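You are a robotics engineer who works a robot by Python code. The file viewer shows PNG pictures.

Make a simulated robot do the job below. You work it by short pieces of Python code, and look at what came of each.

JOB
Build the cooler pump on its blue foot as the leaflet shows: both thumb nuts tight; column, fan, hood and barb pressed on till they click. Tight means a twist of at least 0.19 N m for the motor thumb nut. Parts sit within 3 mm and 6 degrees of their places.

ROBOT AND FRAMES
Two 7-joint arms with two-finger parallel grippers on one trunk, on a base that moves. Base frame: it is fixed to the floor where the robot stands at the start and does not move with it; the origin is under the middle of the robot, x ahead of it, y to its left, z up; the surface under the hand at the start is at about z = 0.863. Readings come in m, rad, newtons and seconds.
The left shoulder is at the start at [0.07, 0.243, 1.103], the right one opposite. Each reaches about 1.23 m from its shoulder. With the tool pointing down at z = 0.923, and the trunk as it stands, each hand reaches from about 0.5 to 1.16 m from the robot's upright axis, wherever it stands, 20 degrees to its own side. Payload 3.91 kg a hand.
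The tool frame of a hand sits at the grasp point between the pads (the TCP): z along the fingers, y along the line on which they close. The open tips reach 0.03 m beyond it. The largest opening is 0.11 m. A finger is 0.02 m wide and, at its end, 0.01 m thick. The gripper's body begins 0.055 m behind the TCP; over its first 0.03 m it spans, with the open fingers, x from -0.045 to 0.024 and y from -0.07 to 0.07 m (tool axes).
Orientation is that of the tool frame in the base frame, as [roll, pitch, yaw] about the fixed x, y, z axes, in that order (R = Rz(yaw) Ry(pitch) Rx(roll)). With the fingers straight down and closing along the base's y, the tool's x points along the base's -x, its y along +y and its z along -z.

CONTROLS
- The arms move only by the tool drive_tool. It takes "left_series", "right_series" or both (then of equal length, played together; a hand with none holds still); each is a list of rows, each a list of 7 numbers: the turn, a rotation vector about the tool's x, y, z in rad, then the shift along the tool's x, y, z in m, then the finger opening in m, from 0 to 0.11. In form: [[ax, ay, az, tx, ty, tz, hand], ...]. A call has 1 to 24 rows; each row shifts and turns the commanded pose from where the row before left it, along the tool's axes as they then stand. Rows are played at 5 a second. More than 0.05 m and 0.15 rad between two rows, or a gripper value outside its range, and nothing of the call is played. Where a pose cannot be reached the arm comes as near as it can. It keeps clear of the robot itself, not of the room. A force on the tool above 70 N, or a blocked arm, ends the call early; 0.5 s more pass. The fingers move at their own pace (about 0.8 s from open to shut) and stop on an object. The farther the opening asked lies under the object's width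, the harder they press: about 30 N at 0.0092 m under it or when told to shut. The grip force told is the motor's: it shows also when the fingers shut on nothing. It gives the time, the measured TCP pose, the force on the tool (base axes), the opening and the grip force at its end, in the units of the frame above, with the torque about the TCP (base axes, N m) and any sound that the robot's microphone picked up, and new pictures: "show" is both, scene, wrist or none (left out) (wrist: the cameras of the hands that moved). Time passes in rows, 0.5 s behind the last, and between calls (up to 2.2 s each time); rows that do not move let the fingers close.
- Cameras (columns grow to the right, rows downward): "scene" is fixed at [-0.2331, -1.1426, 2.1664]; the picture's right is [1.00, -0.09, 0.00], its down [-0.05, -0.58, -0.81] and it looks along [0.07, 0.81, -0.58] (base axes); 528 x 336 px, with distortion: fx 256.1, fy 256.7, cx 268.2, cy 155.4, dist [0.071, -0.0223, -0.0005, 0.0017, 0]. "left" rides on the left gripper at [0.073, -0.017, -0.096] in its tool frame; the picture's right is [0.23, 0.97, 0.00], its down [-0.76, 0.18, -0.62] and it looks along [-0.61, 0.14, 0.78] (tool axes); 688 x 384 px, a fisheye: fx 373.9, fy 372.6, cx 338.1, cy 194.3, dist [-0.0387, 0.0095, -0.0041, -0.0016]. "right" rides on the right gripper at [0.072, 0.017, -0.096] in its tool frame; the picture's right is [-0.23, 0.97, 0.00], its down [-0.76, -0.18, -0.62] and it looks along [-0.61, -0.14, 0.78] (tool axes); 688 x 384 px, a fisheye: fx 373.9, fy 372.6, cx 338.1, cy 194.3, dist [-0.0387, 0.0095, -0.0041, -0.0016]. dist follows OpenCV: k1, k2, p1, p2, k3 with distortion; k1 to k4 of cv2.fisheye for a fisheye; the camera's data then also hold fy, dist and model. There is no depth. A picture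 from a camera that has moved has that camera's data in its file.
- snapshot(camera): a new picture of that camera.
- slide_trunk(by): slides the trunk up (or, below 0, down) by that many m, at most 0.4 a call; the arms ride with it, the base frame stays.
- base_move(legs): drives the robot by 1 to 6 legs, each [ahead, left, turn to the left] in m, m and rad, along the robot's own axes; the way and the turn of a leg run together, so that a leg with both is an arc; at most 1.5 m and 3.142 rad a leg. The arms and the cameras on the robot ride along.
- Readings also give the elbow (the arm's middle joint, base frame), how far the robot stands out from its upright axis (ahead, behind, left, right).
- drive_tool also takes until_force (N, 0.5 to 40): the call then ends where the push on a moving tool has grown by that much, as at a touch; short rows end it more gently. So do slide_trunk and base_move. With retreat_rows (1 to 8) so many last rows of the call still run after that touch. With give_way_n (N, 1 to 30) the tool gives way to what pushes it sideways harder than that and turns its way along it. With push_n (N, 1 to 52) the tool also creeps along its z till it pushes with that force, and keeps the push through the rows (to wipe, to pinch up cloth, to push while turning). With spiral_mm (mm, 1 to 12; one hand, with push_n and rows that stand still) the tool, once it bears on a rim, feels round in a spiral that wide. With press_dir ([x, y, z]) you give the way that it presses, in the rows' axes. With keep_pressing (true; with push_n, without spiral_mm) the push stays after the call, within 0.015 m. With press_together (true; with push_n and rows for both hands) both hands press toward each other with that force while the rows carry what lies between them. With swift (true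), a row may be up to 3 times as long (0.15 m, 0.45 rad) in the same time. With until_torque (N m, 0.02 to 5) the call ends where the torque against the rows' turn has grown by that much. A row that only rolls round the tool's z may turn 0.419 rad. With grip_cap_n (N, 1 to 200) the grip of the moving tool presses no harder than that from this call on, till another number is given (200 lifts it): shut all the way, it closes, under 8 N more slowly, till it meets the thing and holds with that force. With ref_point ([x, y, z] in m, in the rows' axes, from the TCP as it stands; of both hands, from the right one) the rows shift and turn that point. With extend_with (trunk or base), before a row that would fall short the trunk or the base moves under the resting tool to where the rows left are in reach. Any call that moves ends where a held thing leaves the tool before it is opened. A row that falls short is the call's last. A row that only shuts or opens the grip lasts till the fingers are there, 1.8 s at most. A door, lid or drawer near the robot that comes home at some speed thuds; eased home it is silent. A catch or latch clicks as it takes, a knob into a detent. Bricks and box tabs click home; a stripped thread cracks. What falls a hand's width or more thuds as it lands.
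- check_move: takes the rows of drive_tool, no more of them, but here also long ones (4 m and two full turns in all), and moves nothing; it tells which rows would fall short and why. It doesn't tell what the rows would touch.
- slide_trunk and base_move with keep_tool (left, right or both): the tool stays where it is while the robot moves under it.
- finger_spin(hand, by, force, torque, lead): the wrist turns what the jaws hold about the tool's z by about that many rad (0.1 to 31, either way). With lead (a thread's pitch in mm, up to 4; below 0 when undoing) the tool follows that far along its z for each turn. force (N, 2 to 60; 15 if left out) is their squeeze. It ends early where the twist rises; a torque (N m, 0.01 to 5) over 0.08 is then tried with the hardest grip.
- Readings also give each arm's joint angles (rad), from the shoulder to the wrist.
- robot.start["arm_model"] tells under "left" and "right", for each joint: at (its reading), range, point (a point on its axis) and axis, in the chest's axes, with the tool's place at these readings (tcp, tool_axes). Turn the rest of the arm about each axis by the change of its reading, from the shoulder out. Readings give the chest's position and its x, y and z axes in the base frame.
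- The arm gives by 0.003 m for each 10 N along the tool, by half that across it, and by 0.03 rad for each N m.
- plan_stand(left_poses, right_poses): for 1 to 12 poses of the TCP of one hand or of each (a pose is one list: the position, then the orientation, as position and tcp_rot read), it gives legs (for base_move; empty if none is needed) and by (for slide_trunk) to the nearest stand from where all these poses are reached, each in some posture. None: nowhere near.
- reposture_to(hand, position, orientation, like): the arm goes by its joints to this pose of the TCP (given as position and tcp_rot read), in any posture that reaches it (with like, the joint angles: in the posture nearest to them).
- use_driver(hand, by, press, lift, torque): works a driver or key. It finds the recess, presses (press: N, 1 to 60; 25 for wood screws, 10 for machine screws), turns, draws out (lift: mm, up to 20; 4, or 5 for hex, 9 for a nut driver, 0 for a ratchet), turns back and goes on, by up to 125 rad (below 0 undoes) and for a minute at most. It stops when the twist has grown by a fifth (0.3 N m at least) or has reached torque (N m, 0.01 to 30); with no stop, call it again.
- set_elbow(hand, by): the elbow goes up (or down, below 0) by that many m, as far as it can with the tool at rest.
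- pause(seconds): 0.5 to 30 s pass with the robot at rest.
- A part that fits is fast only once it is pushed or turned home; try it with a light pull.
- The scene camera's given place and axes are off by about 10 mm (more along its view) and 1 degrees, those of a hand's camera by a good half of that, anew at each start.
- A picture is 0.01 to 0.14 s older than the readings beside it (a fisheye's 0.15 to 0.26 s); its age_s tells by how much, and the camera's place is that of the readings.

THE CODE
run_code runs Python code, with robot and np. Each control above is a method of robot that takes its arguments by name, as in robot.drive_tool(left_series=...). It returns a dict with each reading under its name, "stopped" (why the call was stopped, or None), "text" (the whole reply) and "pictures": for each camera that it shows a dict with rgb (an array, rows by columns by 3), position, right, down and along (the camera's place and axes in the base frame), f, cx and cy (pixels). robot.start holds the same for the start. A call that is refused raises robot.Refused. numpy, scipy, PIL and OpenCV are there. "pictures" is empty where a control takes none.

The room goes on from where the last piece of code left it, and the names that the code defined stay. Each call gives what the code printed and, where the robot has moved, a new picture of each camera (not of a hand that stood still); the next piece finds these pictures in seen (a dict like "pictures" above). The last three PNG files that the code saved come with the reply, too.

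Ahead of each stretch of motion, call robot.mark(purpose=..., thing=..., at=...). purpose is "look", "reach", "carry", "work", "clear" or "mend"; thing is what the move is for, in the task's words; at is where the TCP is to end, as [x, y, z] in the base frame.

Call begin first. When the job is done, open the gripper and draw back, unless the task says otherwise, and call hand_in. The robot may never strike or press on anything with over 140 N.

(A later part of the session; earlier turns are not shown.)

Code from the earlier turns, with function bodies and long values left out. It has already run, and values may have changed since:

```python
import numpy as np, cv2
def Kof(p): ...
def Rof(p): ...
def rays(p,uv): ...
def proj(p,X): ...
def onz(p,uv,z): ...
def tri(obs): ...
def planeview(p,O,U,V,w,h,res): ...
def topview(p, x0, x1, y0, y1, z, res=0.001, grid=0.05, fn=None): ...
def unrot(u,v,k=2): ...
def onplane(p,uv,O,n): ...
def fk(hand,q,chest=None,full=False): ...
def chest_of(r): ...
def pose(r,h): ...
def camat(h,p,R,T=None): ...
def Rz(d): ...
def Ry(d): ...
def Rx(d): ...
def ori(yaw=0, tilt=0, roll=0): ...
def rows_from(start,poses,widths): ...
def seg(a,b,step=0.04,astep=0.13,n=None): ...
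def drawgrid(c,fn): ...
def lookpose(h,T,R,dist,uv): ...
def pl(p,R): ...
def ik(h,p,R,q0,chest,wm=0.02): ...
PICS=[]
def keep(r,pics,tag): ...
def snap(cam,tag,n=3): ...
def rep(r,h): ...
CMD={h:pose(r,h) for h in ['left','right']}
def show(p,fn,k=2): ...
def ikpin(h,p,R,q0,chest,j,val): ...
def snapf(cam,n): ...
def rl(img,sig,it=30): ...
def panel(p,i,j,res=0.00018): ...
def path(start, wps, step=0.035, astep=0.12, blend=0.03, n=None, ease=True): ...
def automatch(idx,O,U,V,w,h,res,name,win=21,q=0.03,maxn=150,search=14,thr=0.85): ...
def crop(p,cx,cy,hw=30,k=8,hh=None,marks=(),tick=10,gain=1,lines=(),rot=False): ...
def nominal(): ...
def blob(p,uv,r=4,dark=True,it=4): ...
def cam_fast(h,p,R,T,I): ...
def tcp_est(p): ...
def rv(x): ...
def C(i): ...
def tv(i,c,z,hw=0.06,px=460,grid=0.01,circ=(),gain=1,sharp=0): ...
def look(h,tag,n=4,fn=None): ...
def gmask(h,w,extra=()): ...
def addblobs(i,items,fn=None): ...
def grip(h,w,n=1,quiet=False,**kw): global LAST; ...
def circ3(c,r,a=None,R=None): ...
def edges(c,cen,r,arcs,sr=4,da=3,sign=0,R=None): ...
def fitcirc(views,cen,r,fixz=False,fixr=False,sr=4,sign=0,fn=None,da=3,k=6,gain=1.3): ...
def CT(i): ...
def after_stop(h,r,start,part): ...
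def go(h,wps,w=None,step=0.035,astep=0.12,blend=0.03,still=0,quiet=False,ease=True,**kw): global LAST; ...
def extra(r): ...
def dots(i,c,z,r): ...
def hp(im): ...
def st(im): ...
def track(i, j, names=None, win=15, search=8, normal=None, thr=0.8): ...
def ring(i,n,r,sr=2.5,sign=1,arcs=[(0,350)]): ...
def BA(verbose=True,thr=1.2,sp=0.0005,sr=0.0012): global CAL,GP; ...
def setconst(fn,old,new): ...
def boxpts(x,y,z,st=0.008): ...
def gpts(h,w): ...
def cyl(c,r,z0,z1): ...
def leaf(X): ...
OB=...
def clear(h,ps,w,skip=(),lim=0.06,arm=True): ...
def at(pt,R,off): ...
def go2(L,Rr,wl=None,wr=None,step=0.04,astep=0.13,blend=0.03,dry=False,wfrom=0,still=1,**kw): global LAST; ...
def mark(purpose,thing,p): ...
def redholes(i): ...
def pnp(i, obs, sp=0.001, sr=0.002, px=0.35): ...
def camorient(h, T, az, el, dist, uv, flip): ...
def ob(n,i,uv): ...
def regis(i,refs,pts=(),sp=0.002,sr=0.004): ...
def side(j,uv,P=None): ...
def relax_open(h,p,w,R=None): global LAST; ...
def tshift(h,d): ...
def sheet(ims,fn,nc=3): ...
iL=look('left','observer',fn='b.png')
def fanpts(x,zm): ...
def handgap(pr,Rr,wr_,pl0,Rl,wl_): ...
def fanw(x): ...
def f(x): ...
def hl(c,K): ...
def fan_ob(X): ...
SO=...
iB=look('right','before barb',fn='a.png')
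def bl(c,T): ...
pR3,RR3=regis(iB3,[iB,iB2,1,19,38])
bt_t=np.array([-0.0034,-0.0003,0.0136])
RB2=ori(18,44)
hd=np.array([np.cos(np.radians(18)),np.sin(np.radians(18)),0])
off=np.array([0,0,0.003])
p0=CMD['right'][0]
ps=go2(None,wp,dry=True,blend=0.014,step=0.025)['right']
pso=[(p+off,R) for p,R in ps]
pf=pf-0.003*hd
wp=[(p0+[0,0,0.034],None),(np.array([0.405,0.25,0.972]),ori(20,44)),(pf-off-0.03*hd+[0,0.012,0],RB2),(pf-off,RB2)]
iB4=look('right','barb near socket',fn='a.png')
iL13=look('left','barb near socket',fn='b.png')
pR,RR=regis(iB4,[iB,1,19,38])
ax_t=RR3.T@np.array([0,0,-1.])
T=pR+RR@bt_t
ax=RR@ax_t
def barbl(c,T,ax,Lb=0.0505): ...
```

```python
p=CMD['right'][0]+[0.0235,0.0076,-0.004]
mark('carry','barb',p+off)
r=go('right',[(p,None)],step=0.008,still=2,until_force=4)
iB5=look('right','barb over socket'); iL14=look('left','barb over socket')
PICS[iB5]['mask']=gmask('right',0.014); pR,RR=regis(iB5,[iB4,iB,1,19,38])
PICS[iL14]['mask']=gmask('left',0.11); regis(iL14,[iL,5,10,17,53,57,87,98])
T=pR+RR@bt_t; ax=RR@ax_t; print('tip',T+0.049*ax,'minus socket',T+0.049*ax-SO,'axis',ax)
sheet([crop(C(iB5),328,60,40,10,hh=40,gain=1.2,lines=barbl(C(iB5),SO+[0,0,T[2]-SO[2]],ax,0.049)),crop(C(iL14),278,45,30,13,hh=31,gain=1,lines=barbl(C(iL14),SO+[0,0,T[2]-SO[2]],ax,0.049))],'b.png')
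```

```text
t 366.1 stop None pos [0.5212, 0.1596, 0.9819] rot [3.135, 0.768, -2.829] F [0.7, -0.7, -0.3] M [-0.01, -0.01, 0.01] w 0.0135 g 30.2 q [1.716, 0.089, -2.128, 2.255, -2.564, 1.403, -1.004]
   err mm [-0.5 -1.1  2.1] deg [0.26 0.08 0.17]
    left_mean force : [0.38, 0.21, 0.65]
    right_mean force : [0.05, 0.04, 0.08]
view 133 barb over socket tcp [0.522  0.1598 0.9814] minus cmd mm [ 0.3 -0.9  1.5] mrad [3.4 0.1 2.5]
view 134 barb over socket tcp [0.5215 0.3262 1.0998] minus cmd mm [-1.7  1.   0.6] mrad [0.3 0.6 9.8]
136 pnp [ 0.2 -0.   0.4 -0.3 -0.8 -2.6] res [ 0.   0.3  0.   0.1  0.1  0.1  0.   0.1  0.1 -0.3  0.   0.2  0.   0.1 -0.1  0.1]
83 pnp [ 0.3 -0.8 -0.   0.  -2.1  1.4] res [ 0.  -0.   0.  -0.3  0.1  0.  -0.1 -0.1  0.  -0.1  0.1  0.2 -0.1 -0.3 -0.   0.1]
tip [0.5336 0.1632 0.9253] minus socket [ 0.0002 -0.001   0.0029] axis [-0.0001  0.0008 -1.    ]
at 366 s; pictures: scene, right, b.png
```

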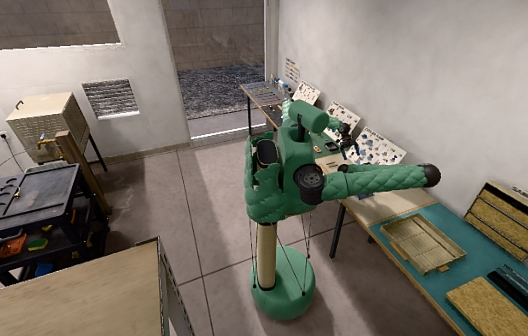

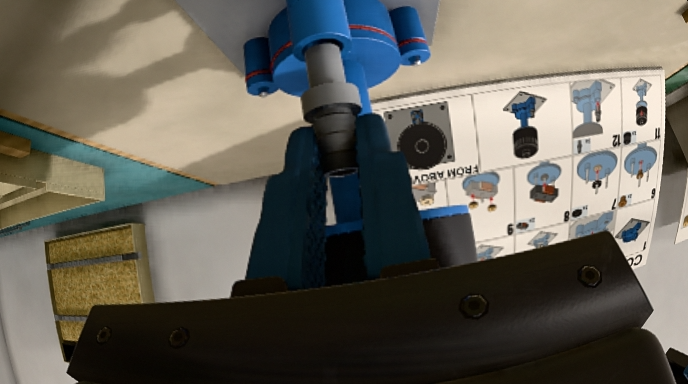

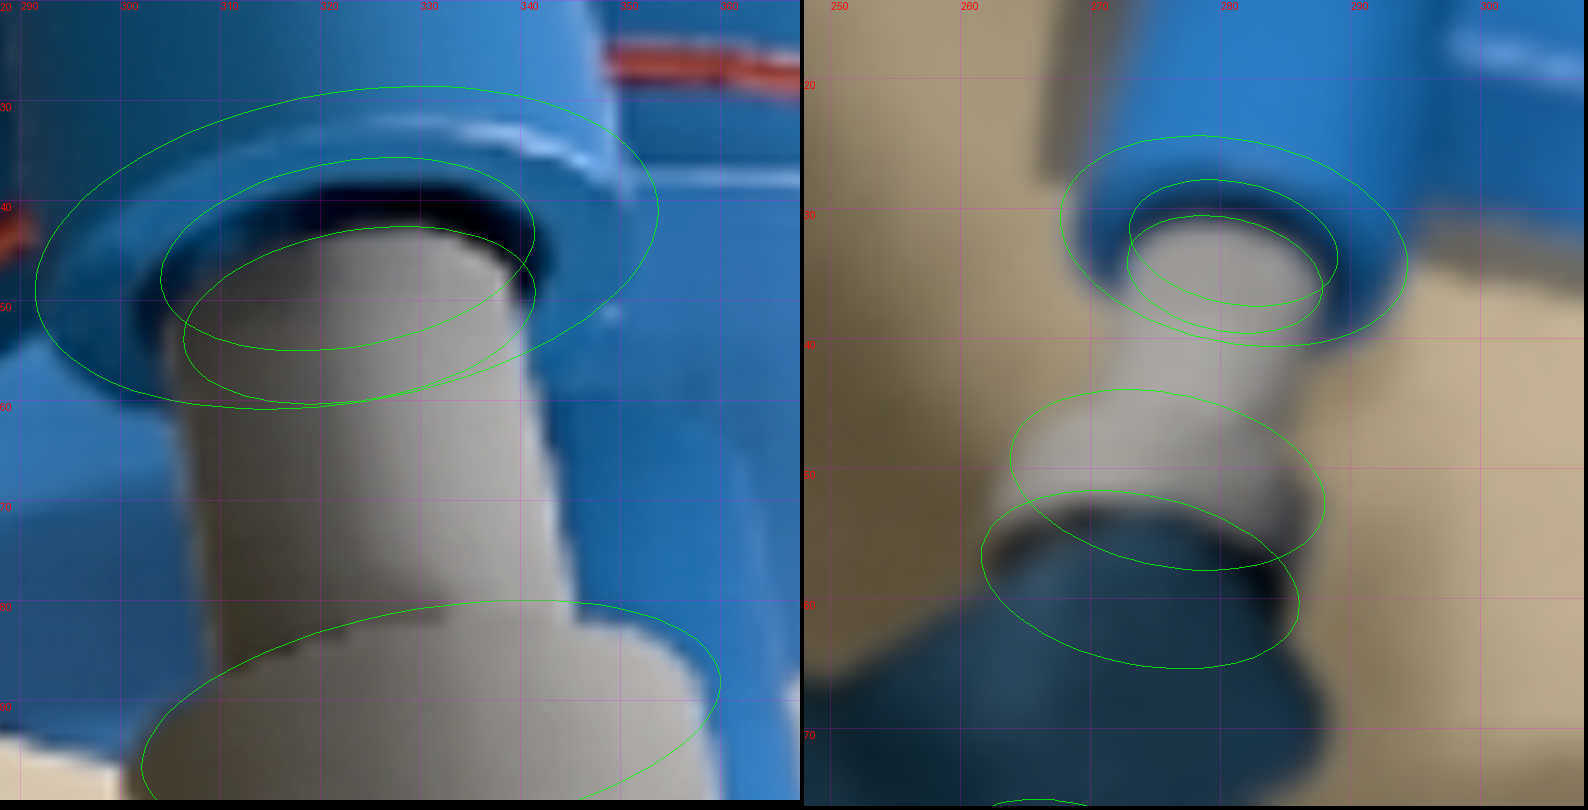

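```python
p0=CMD['right'][0].copy(); d=np.array([0.0004,0.0005,0]); p2=p0+d+[0,0,-0.0225]
mark('work','barb',p2+[0,0,0.002])
r=go('right',[(p0+d+[0,0,-0.0012],None),(p2,None)],step=0.0025,blend=0.001,still=1,until_force=5)
iB6=look('right','barb in'); iL15=look('left','barb in')
sheet([crop(C(iB6),332,100,60,7,hh=65,gain=1.2,rot=True),crop(C(iL15),278,40,35,12,hh=38,gain=1,rot=True)],'b.png')
```

```text
t 369.0 stop stopped in row 12 (right hand): the force on the tool changed by as much as was asked; the commanded pose now lies on the row's line, as far along as the tool got pos [0.5211, 0.1588, 0.9625] rot [3.135, 0.768, -2.83] F [-0.2, 0.7, -2.4] M [-0.02, 0.04, -0.04] w 0.0135 g 29.5 q [1.688, 0.08, -2.15, 2.236, -2.595, 1.4, -0.993]
   err mm [-1.  -2.4  5.2] deg [0.26 0.08 0.12]
    heard : snap
view 135 barb in tcp [0.5213 0.1598 0.9624] minus cmd mm [ 0.2  1.  -0.1] mrad [-1.2  0.5 -1.3]
view 136 barb in tcp [0.5215 0.3263 1.0997] minus cmd mm [-1.7  1.1  0.5] mrad [0.2 0.7 9.8]
at 369 s; pictures: scene, right, b.png
```

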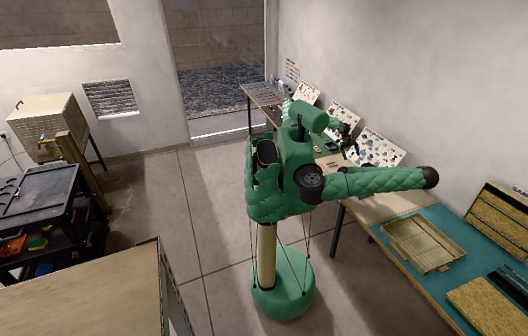

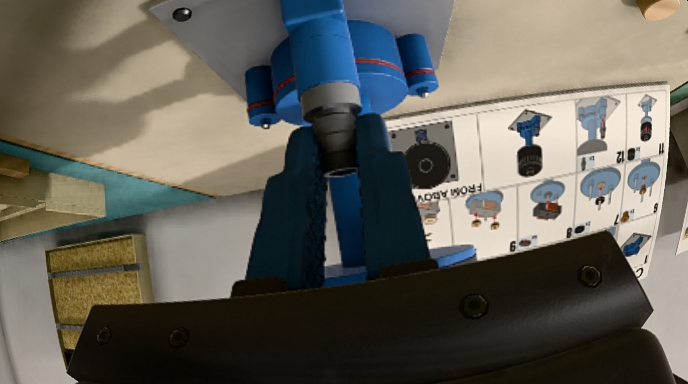

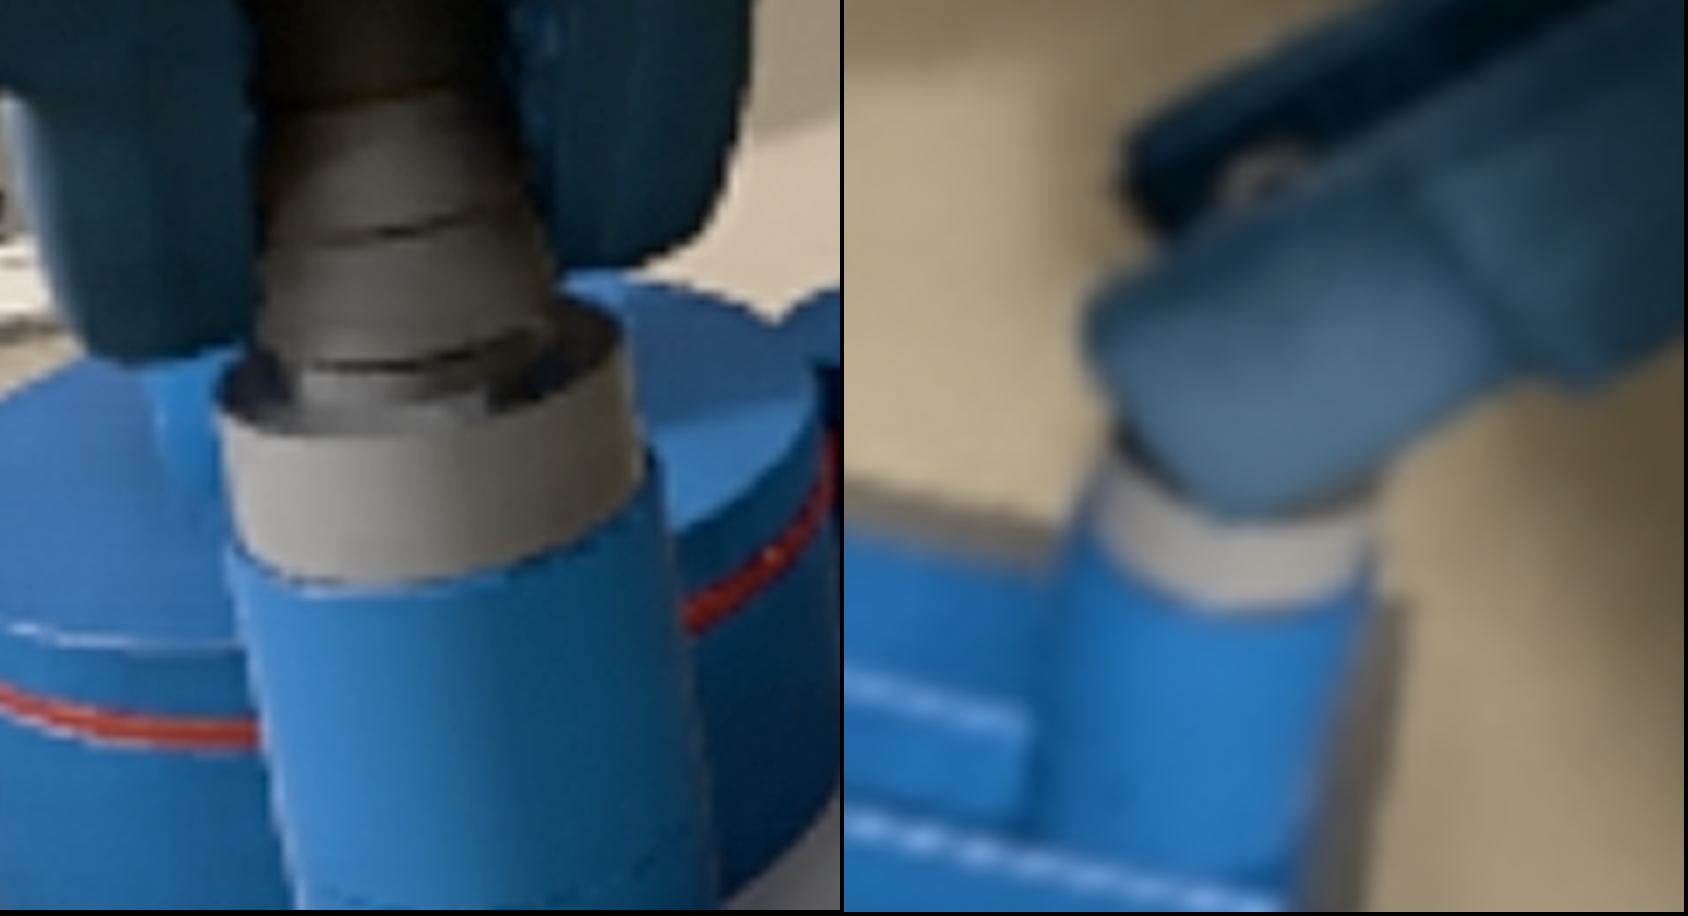

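```python
pseat=CMD['right'][0].copy()
mark('work','barb',pseat+[0,0,0.0015])
r=go('right',[(pseat+[0,0,0.0015],None)],step=0.001,ease=False,still=2)
iB7=look('right','barb pulled')
sheet([crop(C(iB6),332,100,50,7,hh=45,gain=1.2,rot=True),crop(C(iB7),332,100,50,7,hh=45,gain=1.2,rot=True)],'b.png')
Rr_=CMD['right'][1]
wr=[(pseat-0.03*Rr_[:,2],None),(pseat+[-0.075,-0.055,0.075],ori(24,42))]
ps=go2(None,wr,dry=True,blend=0.015,step=0.025)['right']; clear('right',ps,0.04,arm=True); print([round(float(handgap(p,R,0.04,*CMD['left'],0.11)),3) for p,R in ps]); clear('left',[CMD['left']],0.11,arm=True,lim=0.2)
```

```text
t 370.1 stop None pos [0.5214, 0.1612, 0.9654] rot [3.14, 0.77, -2.828] F [0.4, -1.3, 0.2] M [-0.06, -0.02, -0.01] w 0.0135 g 29.3 q [1.689, 0.08, -2.149, 2.238, -2.592, 1.403, -0.995]
   err mm [0.3 2.4 1.4] deg [-0.16 -0.17 -0.08]
    left_mean force : [0.22, 0.18, -0.29]
    right_mean force : [0.16, -0.69, 0.32]
    heard : pop
view 137 barb pulled tcp [0.5213 0.1609 0.965 ] minus cmd mm [0.2 2.1 1. ] mrad [-3.  -3.  -1.6]
every row is in reach
right clearances {('fingers', 'column'): (0.0272, 0.0), ('fingers', 'hoodon'): (0.0285, 0.0), ('fingers', 'outlet'): (0.0222, 0.0), ('body', 'hoodon'): (0.0398, 0.0)} q end [ 1.72  0.2  -2.05  2.47 -2.54  1.47 -1.09]
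[0.065, 0.068, 0.08, 0.098, 0.118, 0.127, 0.127]
left clearances {('fingers', 'pinL'): (0.1928, 0.0), ('fingers', 'column'): (0.117, 0.0), ('fingers', 'hoodon'): (0.0802, 0.0), ('fingers', 'knobon'): (0.1217, 0.0), ('fingers', 'outlet'): (0.1956, 0.0), ('body', 'column'): (0.1996, 0.0), ('body', 'hoodon'): (0.1357, 0.0), ('body', 'knobon'): (0.1613, 0.0)} q end [ 0.16  1.46 -0.28  2.38  1.7  -0.95 -0.47]
at 370 s; pictures: scene, b.png
```

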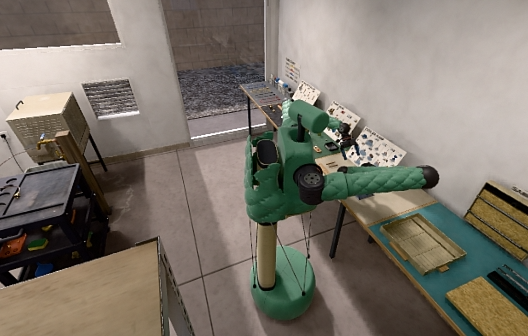

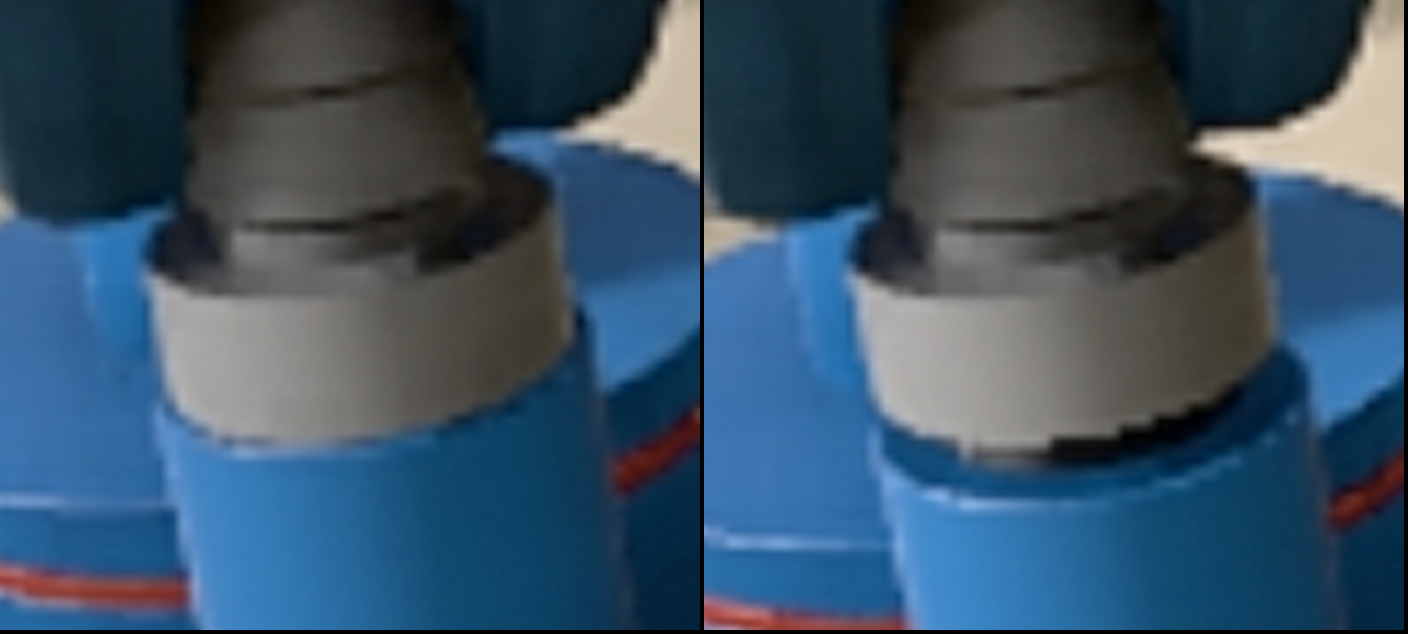

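```python
p0=CMD['right'][0].copy(); d=np.array([0,-0.0014,0])
pu=p0+d+[0,0,0.008]; pd=p0+d; pd[2]=0.9583
mark('mend','barb',pd+[0,0,0.004])
r=go('right',[(pu,None),(pd,None)],step=0.002,blend=0.001,still=2)
iB8=look('right','barb pressed again')
sheet([crop(C(iB6),332,100,50,7,hh=45,gain=1.2,rot=True),crop(C(iB8),332,100,50,7,hh=45,gain=1.2,rot=True)],'b.png')
```

```text
t 372.9 stop None pos [0.5217, 0.1597, 0.9617] rot [3.134, 0.774, -2.833] F [1.4, 3.1, 10.7] M [0.11, 0.0, 0.06] w 0.0135 g 29.8 q [1.684, 0.084, -2.152, 2.238, -2.606, 1.4, -0.991]
   err mm [0.6 2.3 3.4] deg [ 0.14 -0.31 -0.13]
    left_mean force : [-0.15, -0.2, -0.11]
    right_mean force : [1.61, 3.39, 10.29]
    heard : snap
view 138 barb pressed again tcp [0.5216 0.1597 0.9613] minus cmd mm [0.5 2.3 3. ] mrad [ 2.  -5.3 -1.2]
at 373 s; pictures: scene, b.png
```

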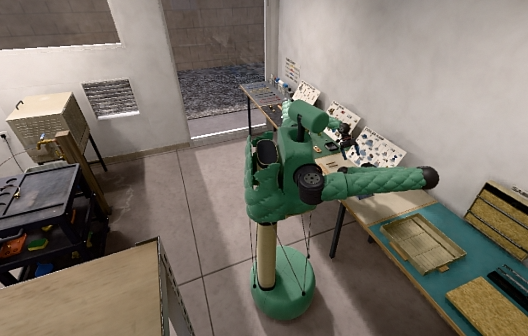

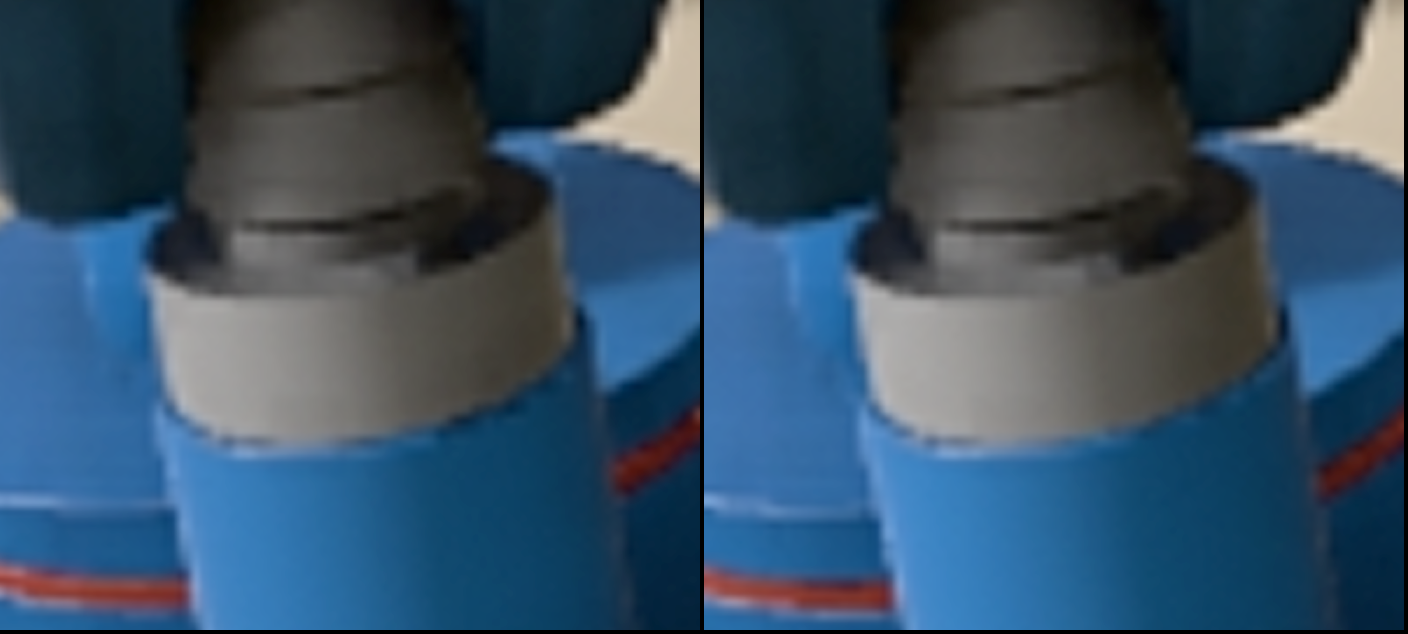

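```python
p=np.array([0.5211,0.1586,0.9624]); print(CMD['right'][0])
mark('work','barb',p)
r=go('right',[(p,None)],step=0.001,still=3)
iB9=look('right','barb light pull')
sheet([crop(C(iB8),332,100,50,7,hh=45,gain=1.2,rot=True),crop(C(iB9),332,100,50,7,hh=45,gain=1.2,rot=True)],'b.png')
```

```text
[0.5211 0.1574 0.9583]
t 374.8 stop None pos [0.522, 0.16, 0.9618] rot [3.138, 0.766, -2.829] F [-0.3, -0.5, -2.9] M [0.01, 0.06, 0.06] w 0.0135 g 29.7 q [1.686, 0.082, -2.15, 2.236, -2.595, 1.4, -0.995]
   err mm [ 0.9  1.4 -0.6] deg [-0.15  0.07 -0.06]
    left_mean force : [-0.15, -0.06, 0.17]
    right_mean force : [-0.49, -0.49, -2.65]
view 139 barb light pull tcp [0.5217 0.1599 0.9618] minus cmd mm [ 0.6  1.3 -0.6] mrad [-2.1  0.5 -1.6]
at 375 s; pictures: scene, b.png
```

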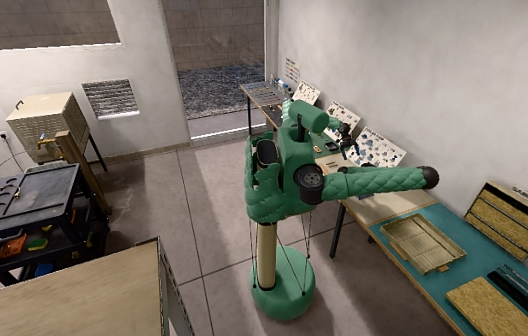

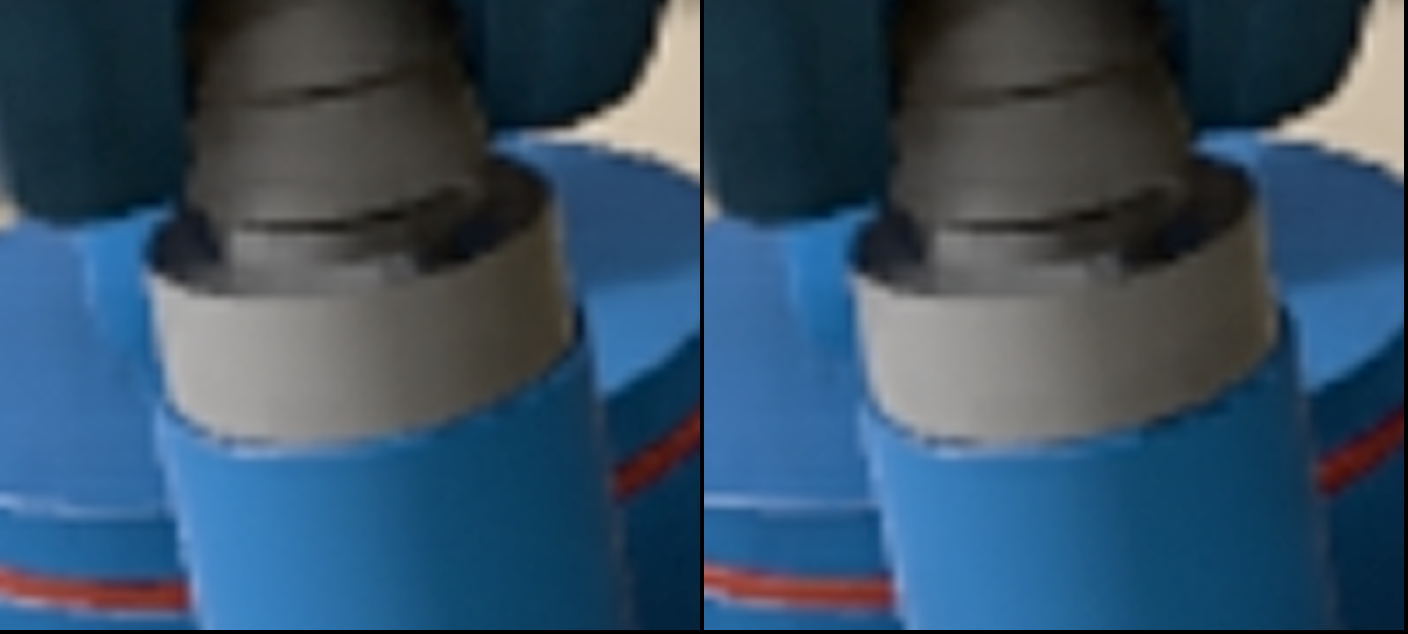

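```python
ps_=np.array([0.5211,0.1585,0.9614]); Rr_=CMD['right'][1]
pe=ps_+[-0.085,-0.06,0.07]
wr=[(ps_-0.03*Rr_[:,2],None),(pe,ori(24,46))]
wl=[(CMD['left'][0]+[-0.012,0.05,0.012],None)]
ps=go2(wl,wr,dry=True,blend=0.015,step=0.025,wr=0.045); clear('right',ps['right'],0.045,arm=True); clear('left',ps['left'],0.11,arm=True)
mark('clear','barb',pe)
r=relax_open('right',ps_,0.045)
assert r['right_width']>0.04 and not r.get('heard')
r=go2(wl,wr,blend=0.015,step=0.025,still=1)
iE=look('right','end',fn='a.png'); iE2=look('left','end',fn='b.png')
```

```text
rows 8 min TCP gap 0.21691315142610662
every row is in reach
right clearances {('fingers', 'column'): (0.0286, 0.0), ('fingers', 'hoodon'): (0.0299, 0.0), ('fingers', 'outlet'): (0.0206, 0.0), ('body', 'column'): (0.0593, 0.0), ('body', 'hoodon'): (0.0387, 0.0)} q end [ 1.74  0.16 -2.12  2.5  -2.63  1.51 -1.  ]
left clearances {} q end [ 0.93  1.65 -1.09  2.35  1.89 -0.85 -0.66]
t 375.7 stop None pos [0.522, 0.1597, 0.9613] rot [3.139, 0.766, -2.829] F [-0.1, 0.7, 0.0] M [0.01, -0.04, 0.0] w 0.0447 g 0.2 q [1.686, 0.082, -2.15, 2.234, -2.594, 1.398, -0.997]
rows 8 min TCP gap 0.21739170897684468
t 378.0 stop None pos [0.5075, 0.3768, 1.113] rot [3.142, 0.674, 1.943] F [0.1, -0.4, 0.2] M [0.02, -0.01, -0.02] w 0.1102 g 0.0 q [0.883, 1.665, -1.052, 2.379, 1.871, -0.827, -0.642]
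t 378.0 stop None pos [0.4372, 0.1012, 1.0299] rot [-3.136, 0.803, -2.726] F [0.8, 0.7, 0.6] M [0.01, 0.0, 0.02] w 0.0447 g 0.1 q [1.756, 0.126, -2.143, 2.498, -2.635, 1.522, -0.955]
view 140 end tcp [0.437  0.1018 1.0303] minus cmd mm [ 0.9  3.3 -1.1] mrad [-4.7 -0.9 -6.7]
view 141 end tcp [0.5077 0.3766 1.1122] minus cmd mm [-3.5  1.4  1.1] mrad [-0.4  0.9  9.2]
at 378 s; pictures: scene, right, left, a.png, b.png
```

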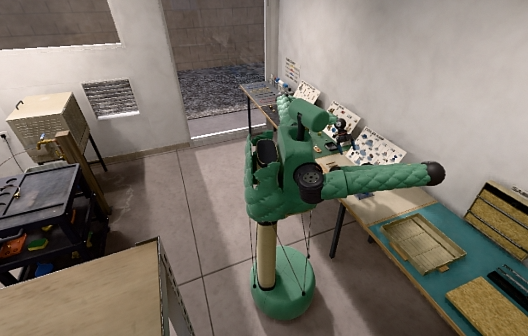

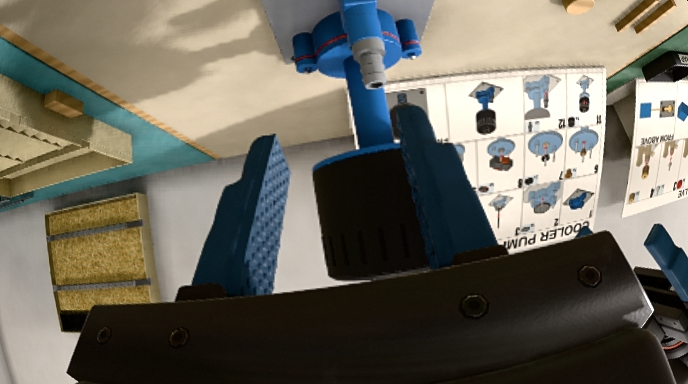

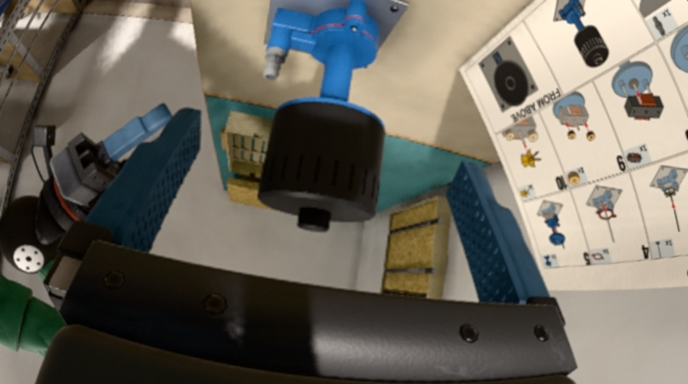

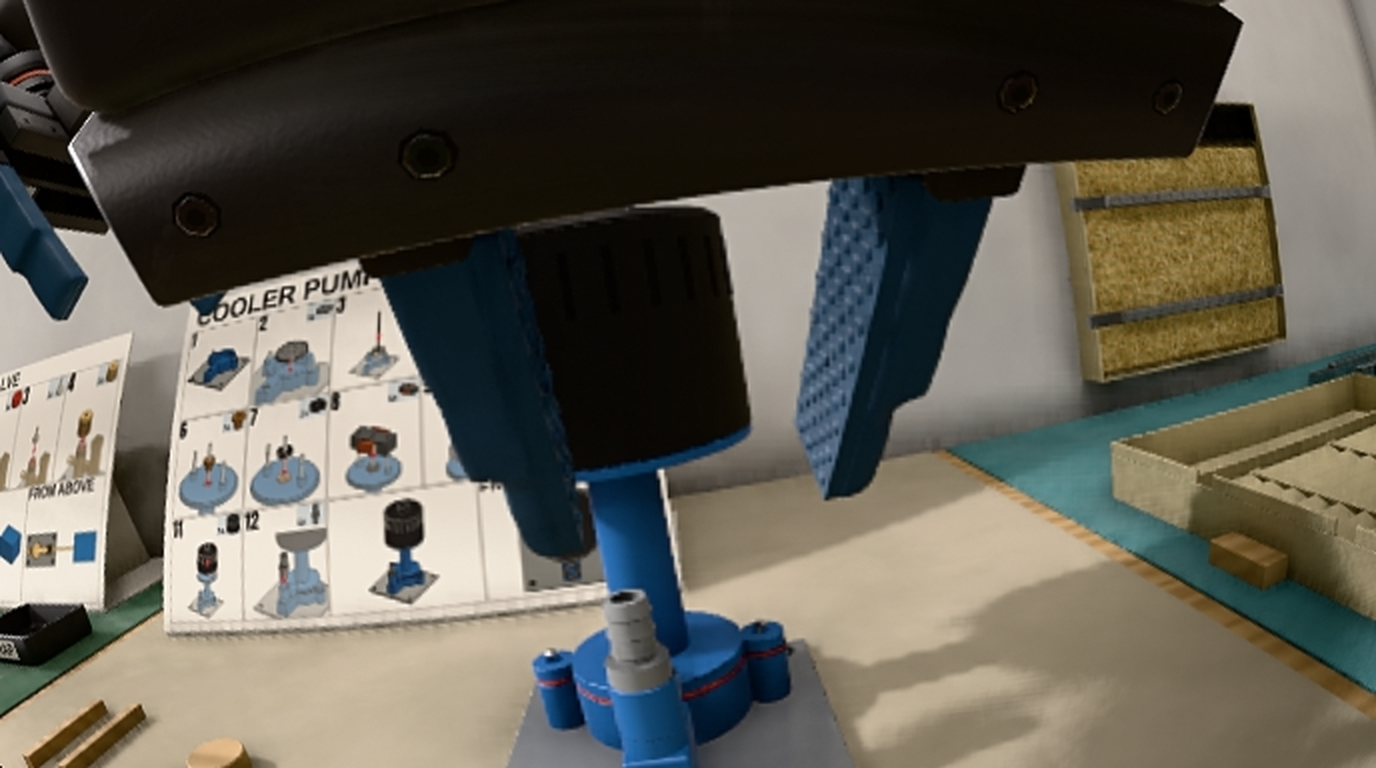

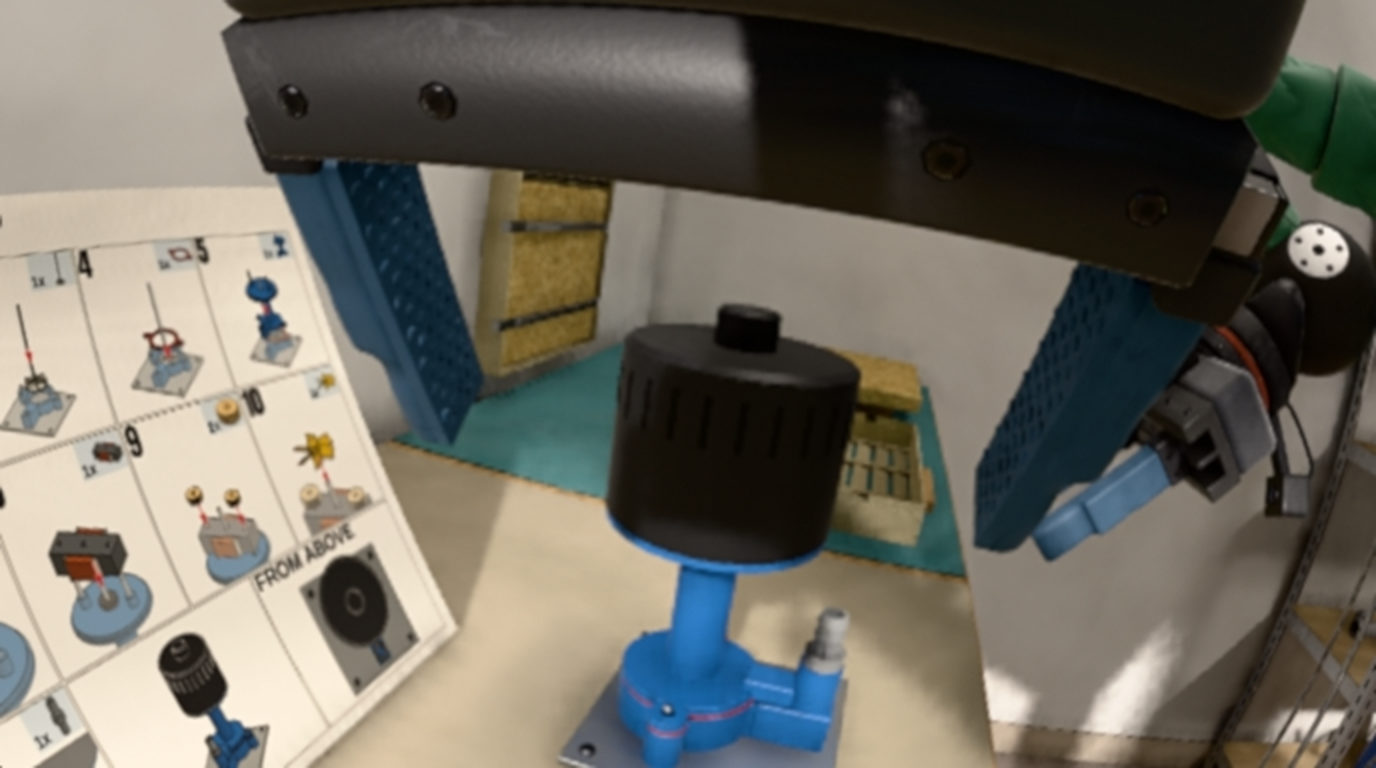

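```python
PICS[iE]['mask']=gmask('right',0.045); regis(iE,[iB4,iB,1,19,38])
PICS[iE2]['mask']=gmask('left',0.11); regis(iE2,[iL,5,10,17,53,57,87,98])
def fin(c): return [proj(c,circ3(SO+[0,0,z],r_)) for z,r_ in ((0.001,0.011),(0.0315,0.007))]+[proj(c,circ3([0.599,0.1833,z],r_)) for z,r_ in ((0.995,0.055),(1.075,0.055),(1.0955,0.014))]
sheet([crop(C(iE),372,150,75,4,hh=140,gain=1.3,lines=fin(C(iE)),rot=True),crop(C(iE2),320,120,85,5,hh=112,gain=1.3,lines=fin(C(iE2)),rot=True)],'a.png')
```

```text
100 pnp [ 1.1 -0.   0.1 -0.6 -0.3 -1.7] res [-0.   0.1  0.1 -0.1  0.1  0.2  0.1 -0.2  0.1  0.1 -0.  -0.   0.1  0.2 -0.1  0. ]
126 pnp [ 0.8 -1.4 -0.6 -0.3 -2.4  1.1] res [ 0.  -0.   0.2  0.1  0.  -0.2  0.1  0.   0.1  0.2 -0.1 -0.1 -0.2  0.   0.1 -0.1]
at 378 s; pictures: a.png
```

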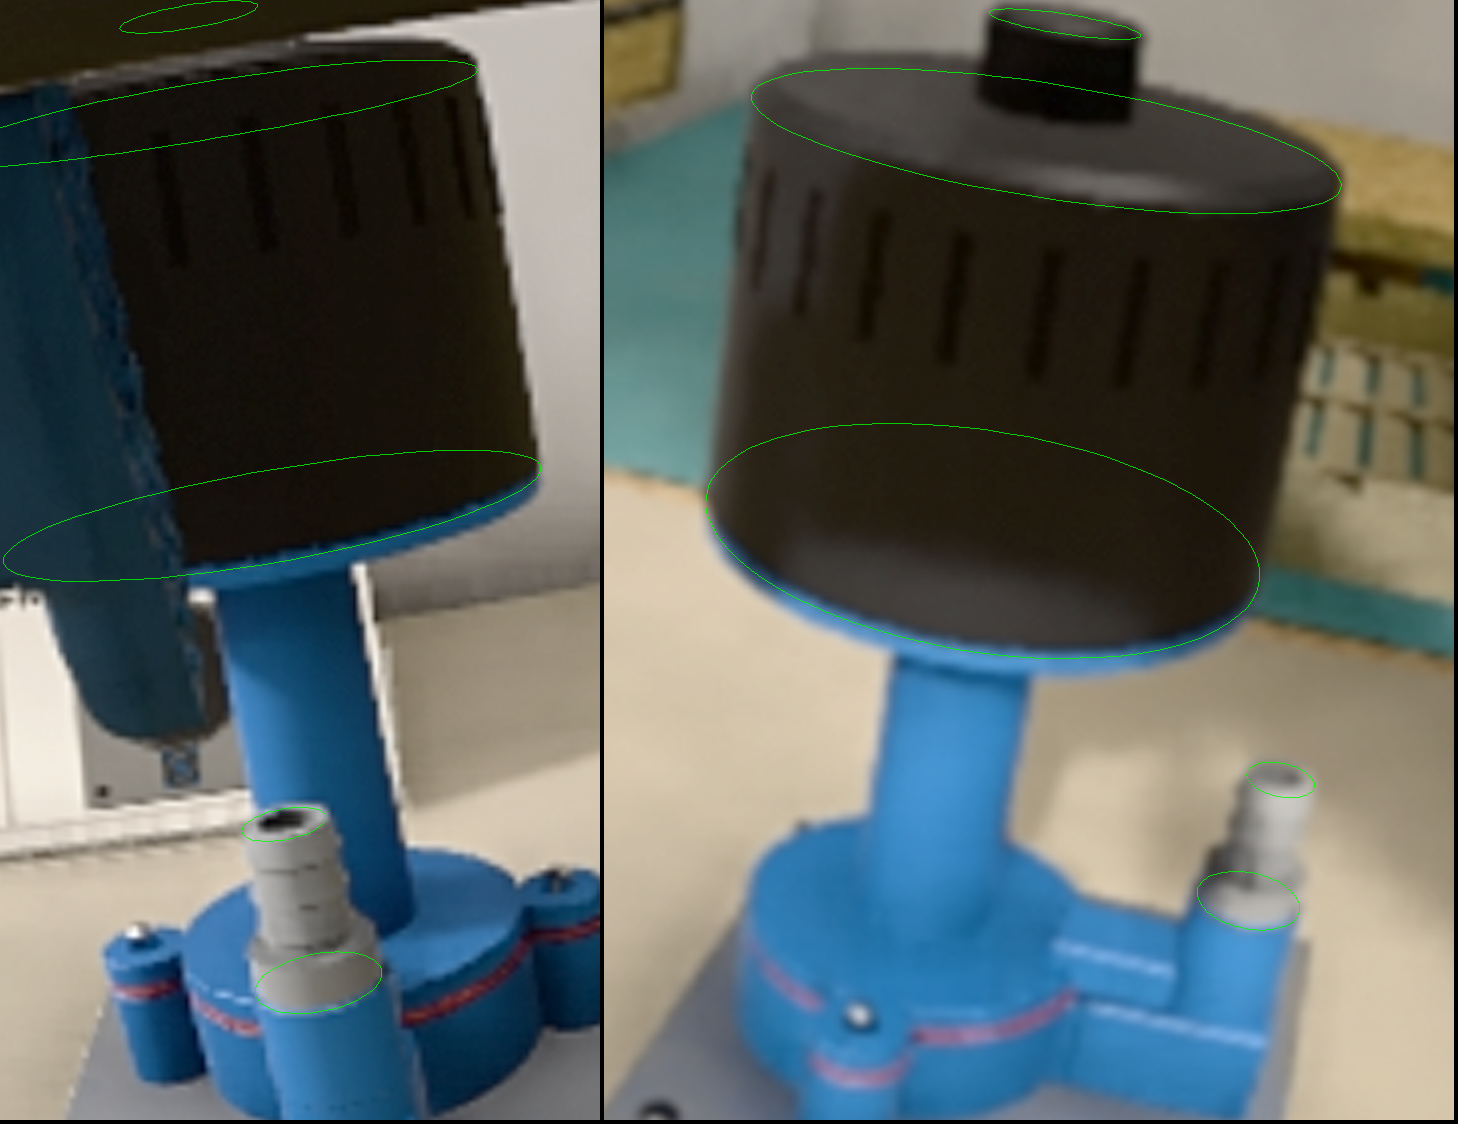

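Request:
hand_in()

```text
Handed in.
```

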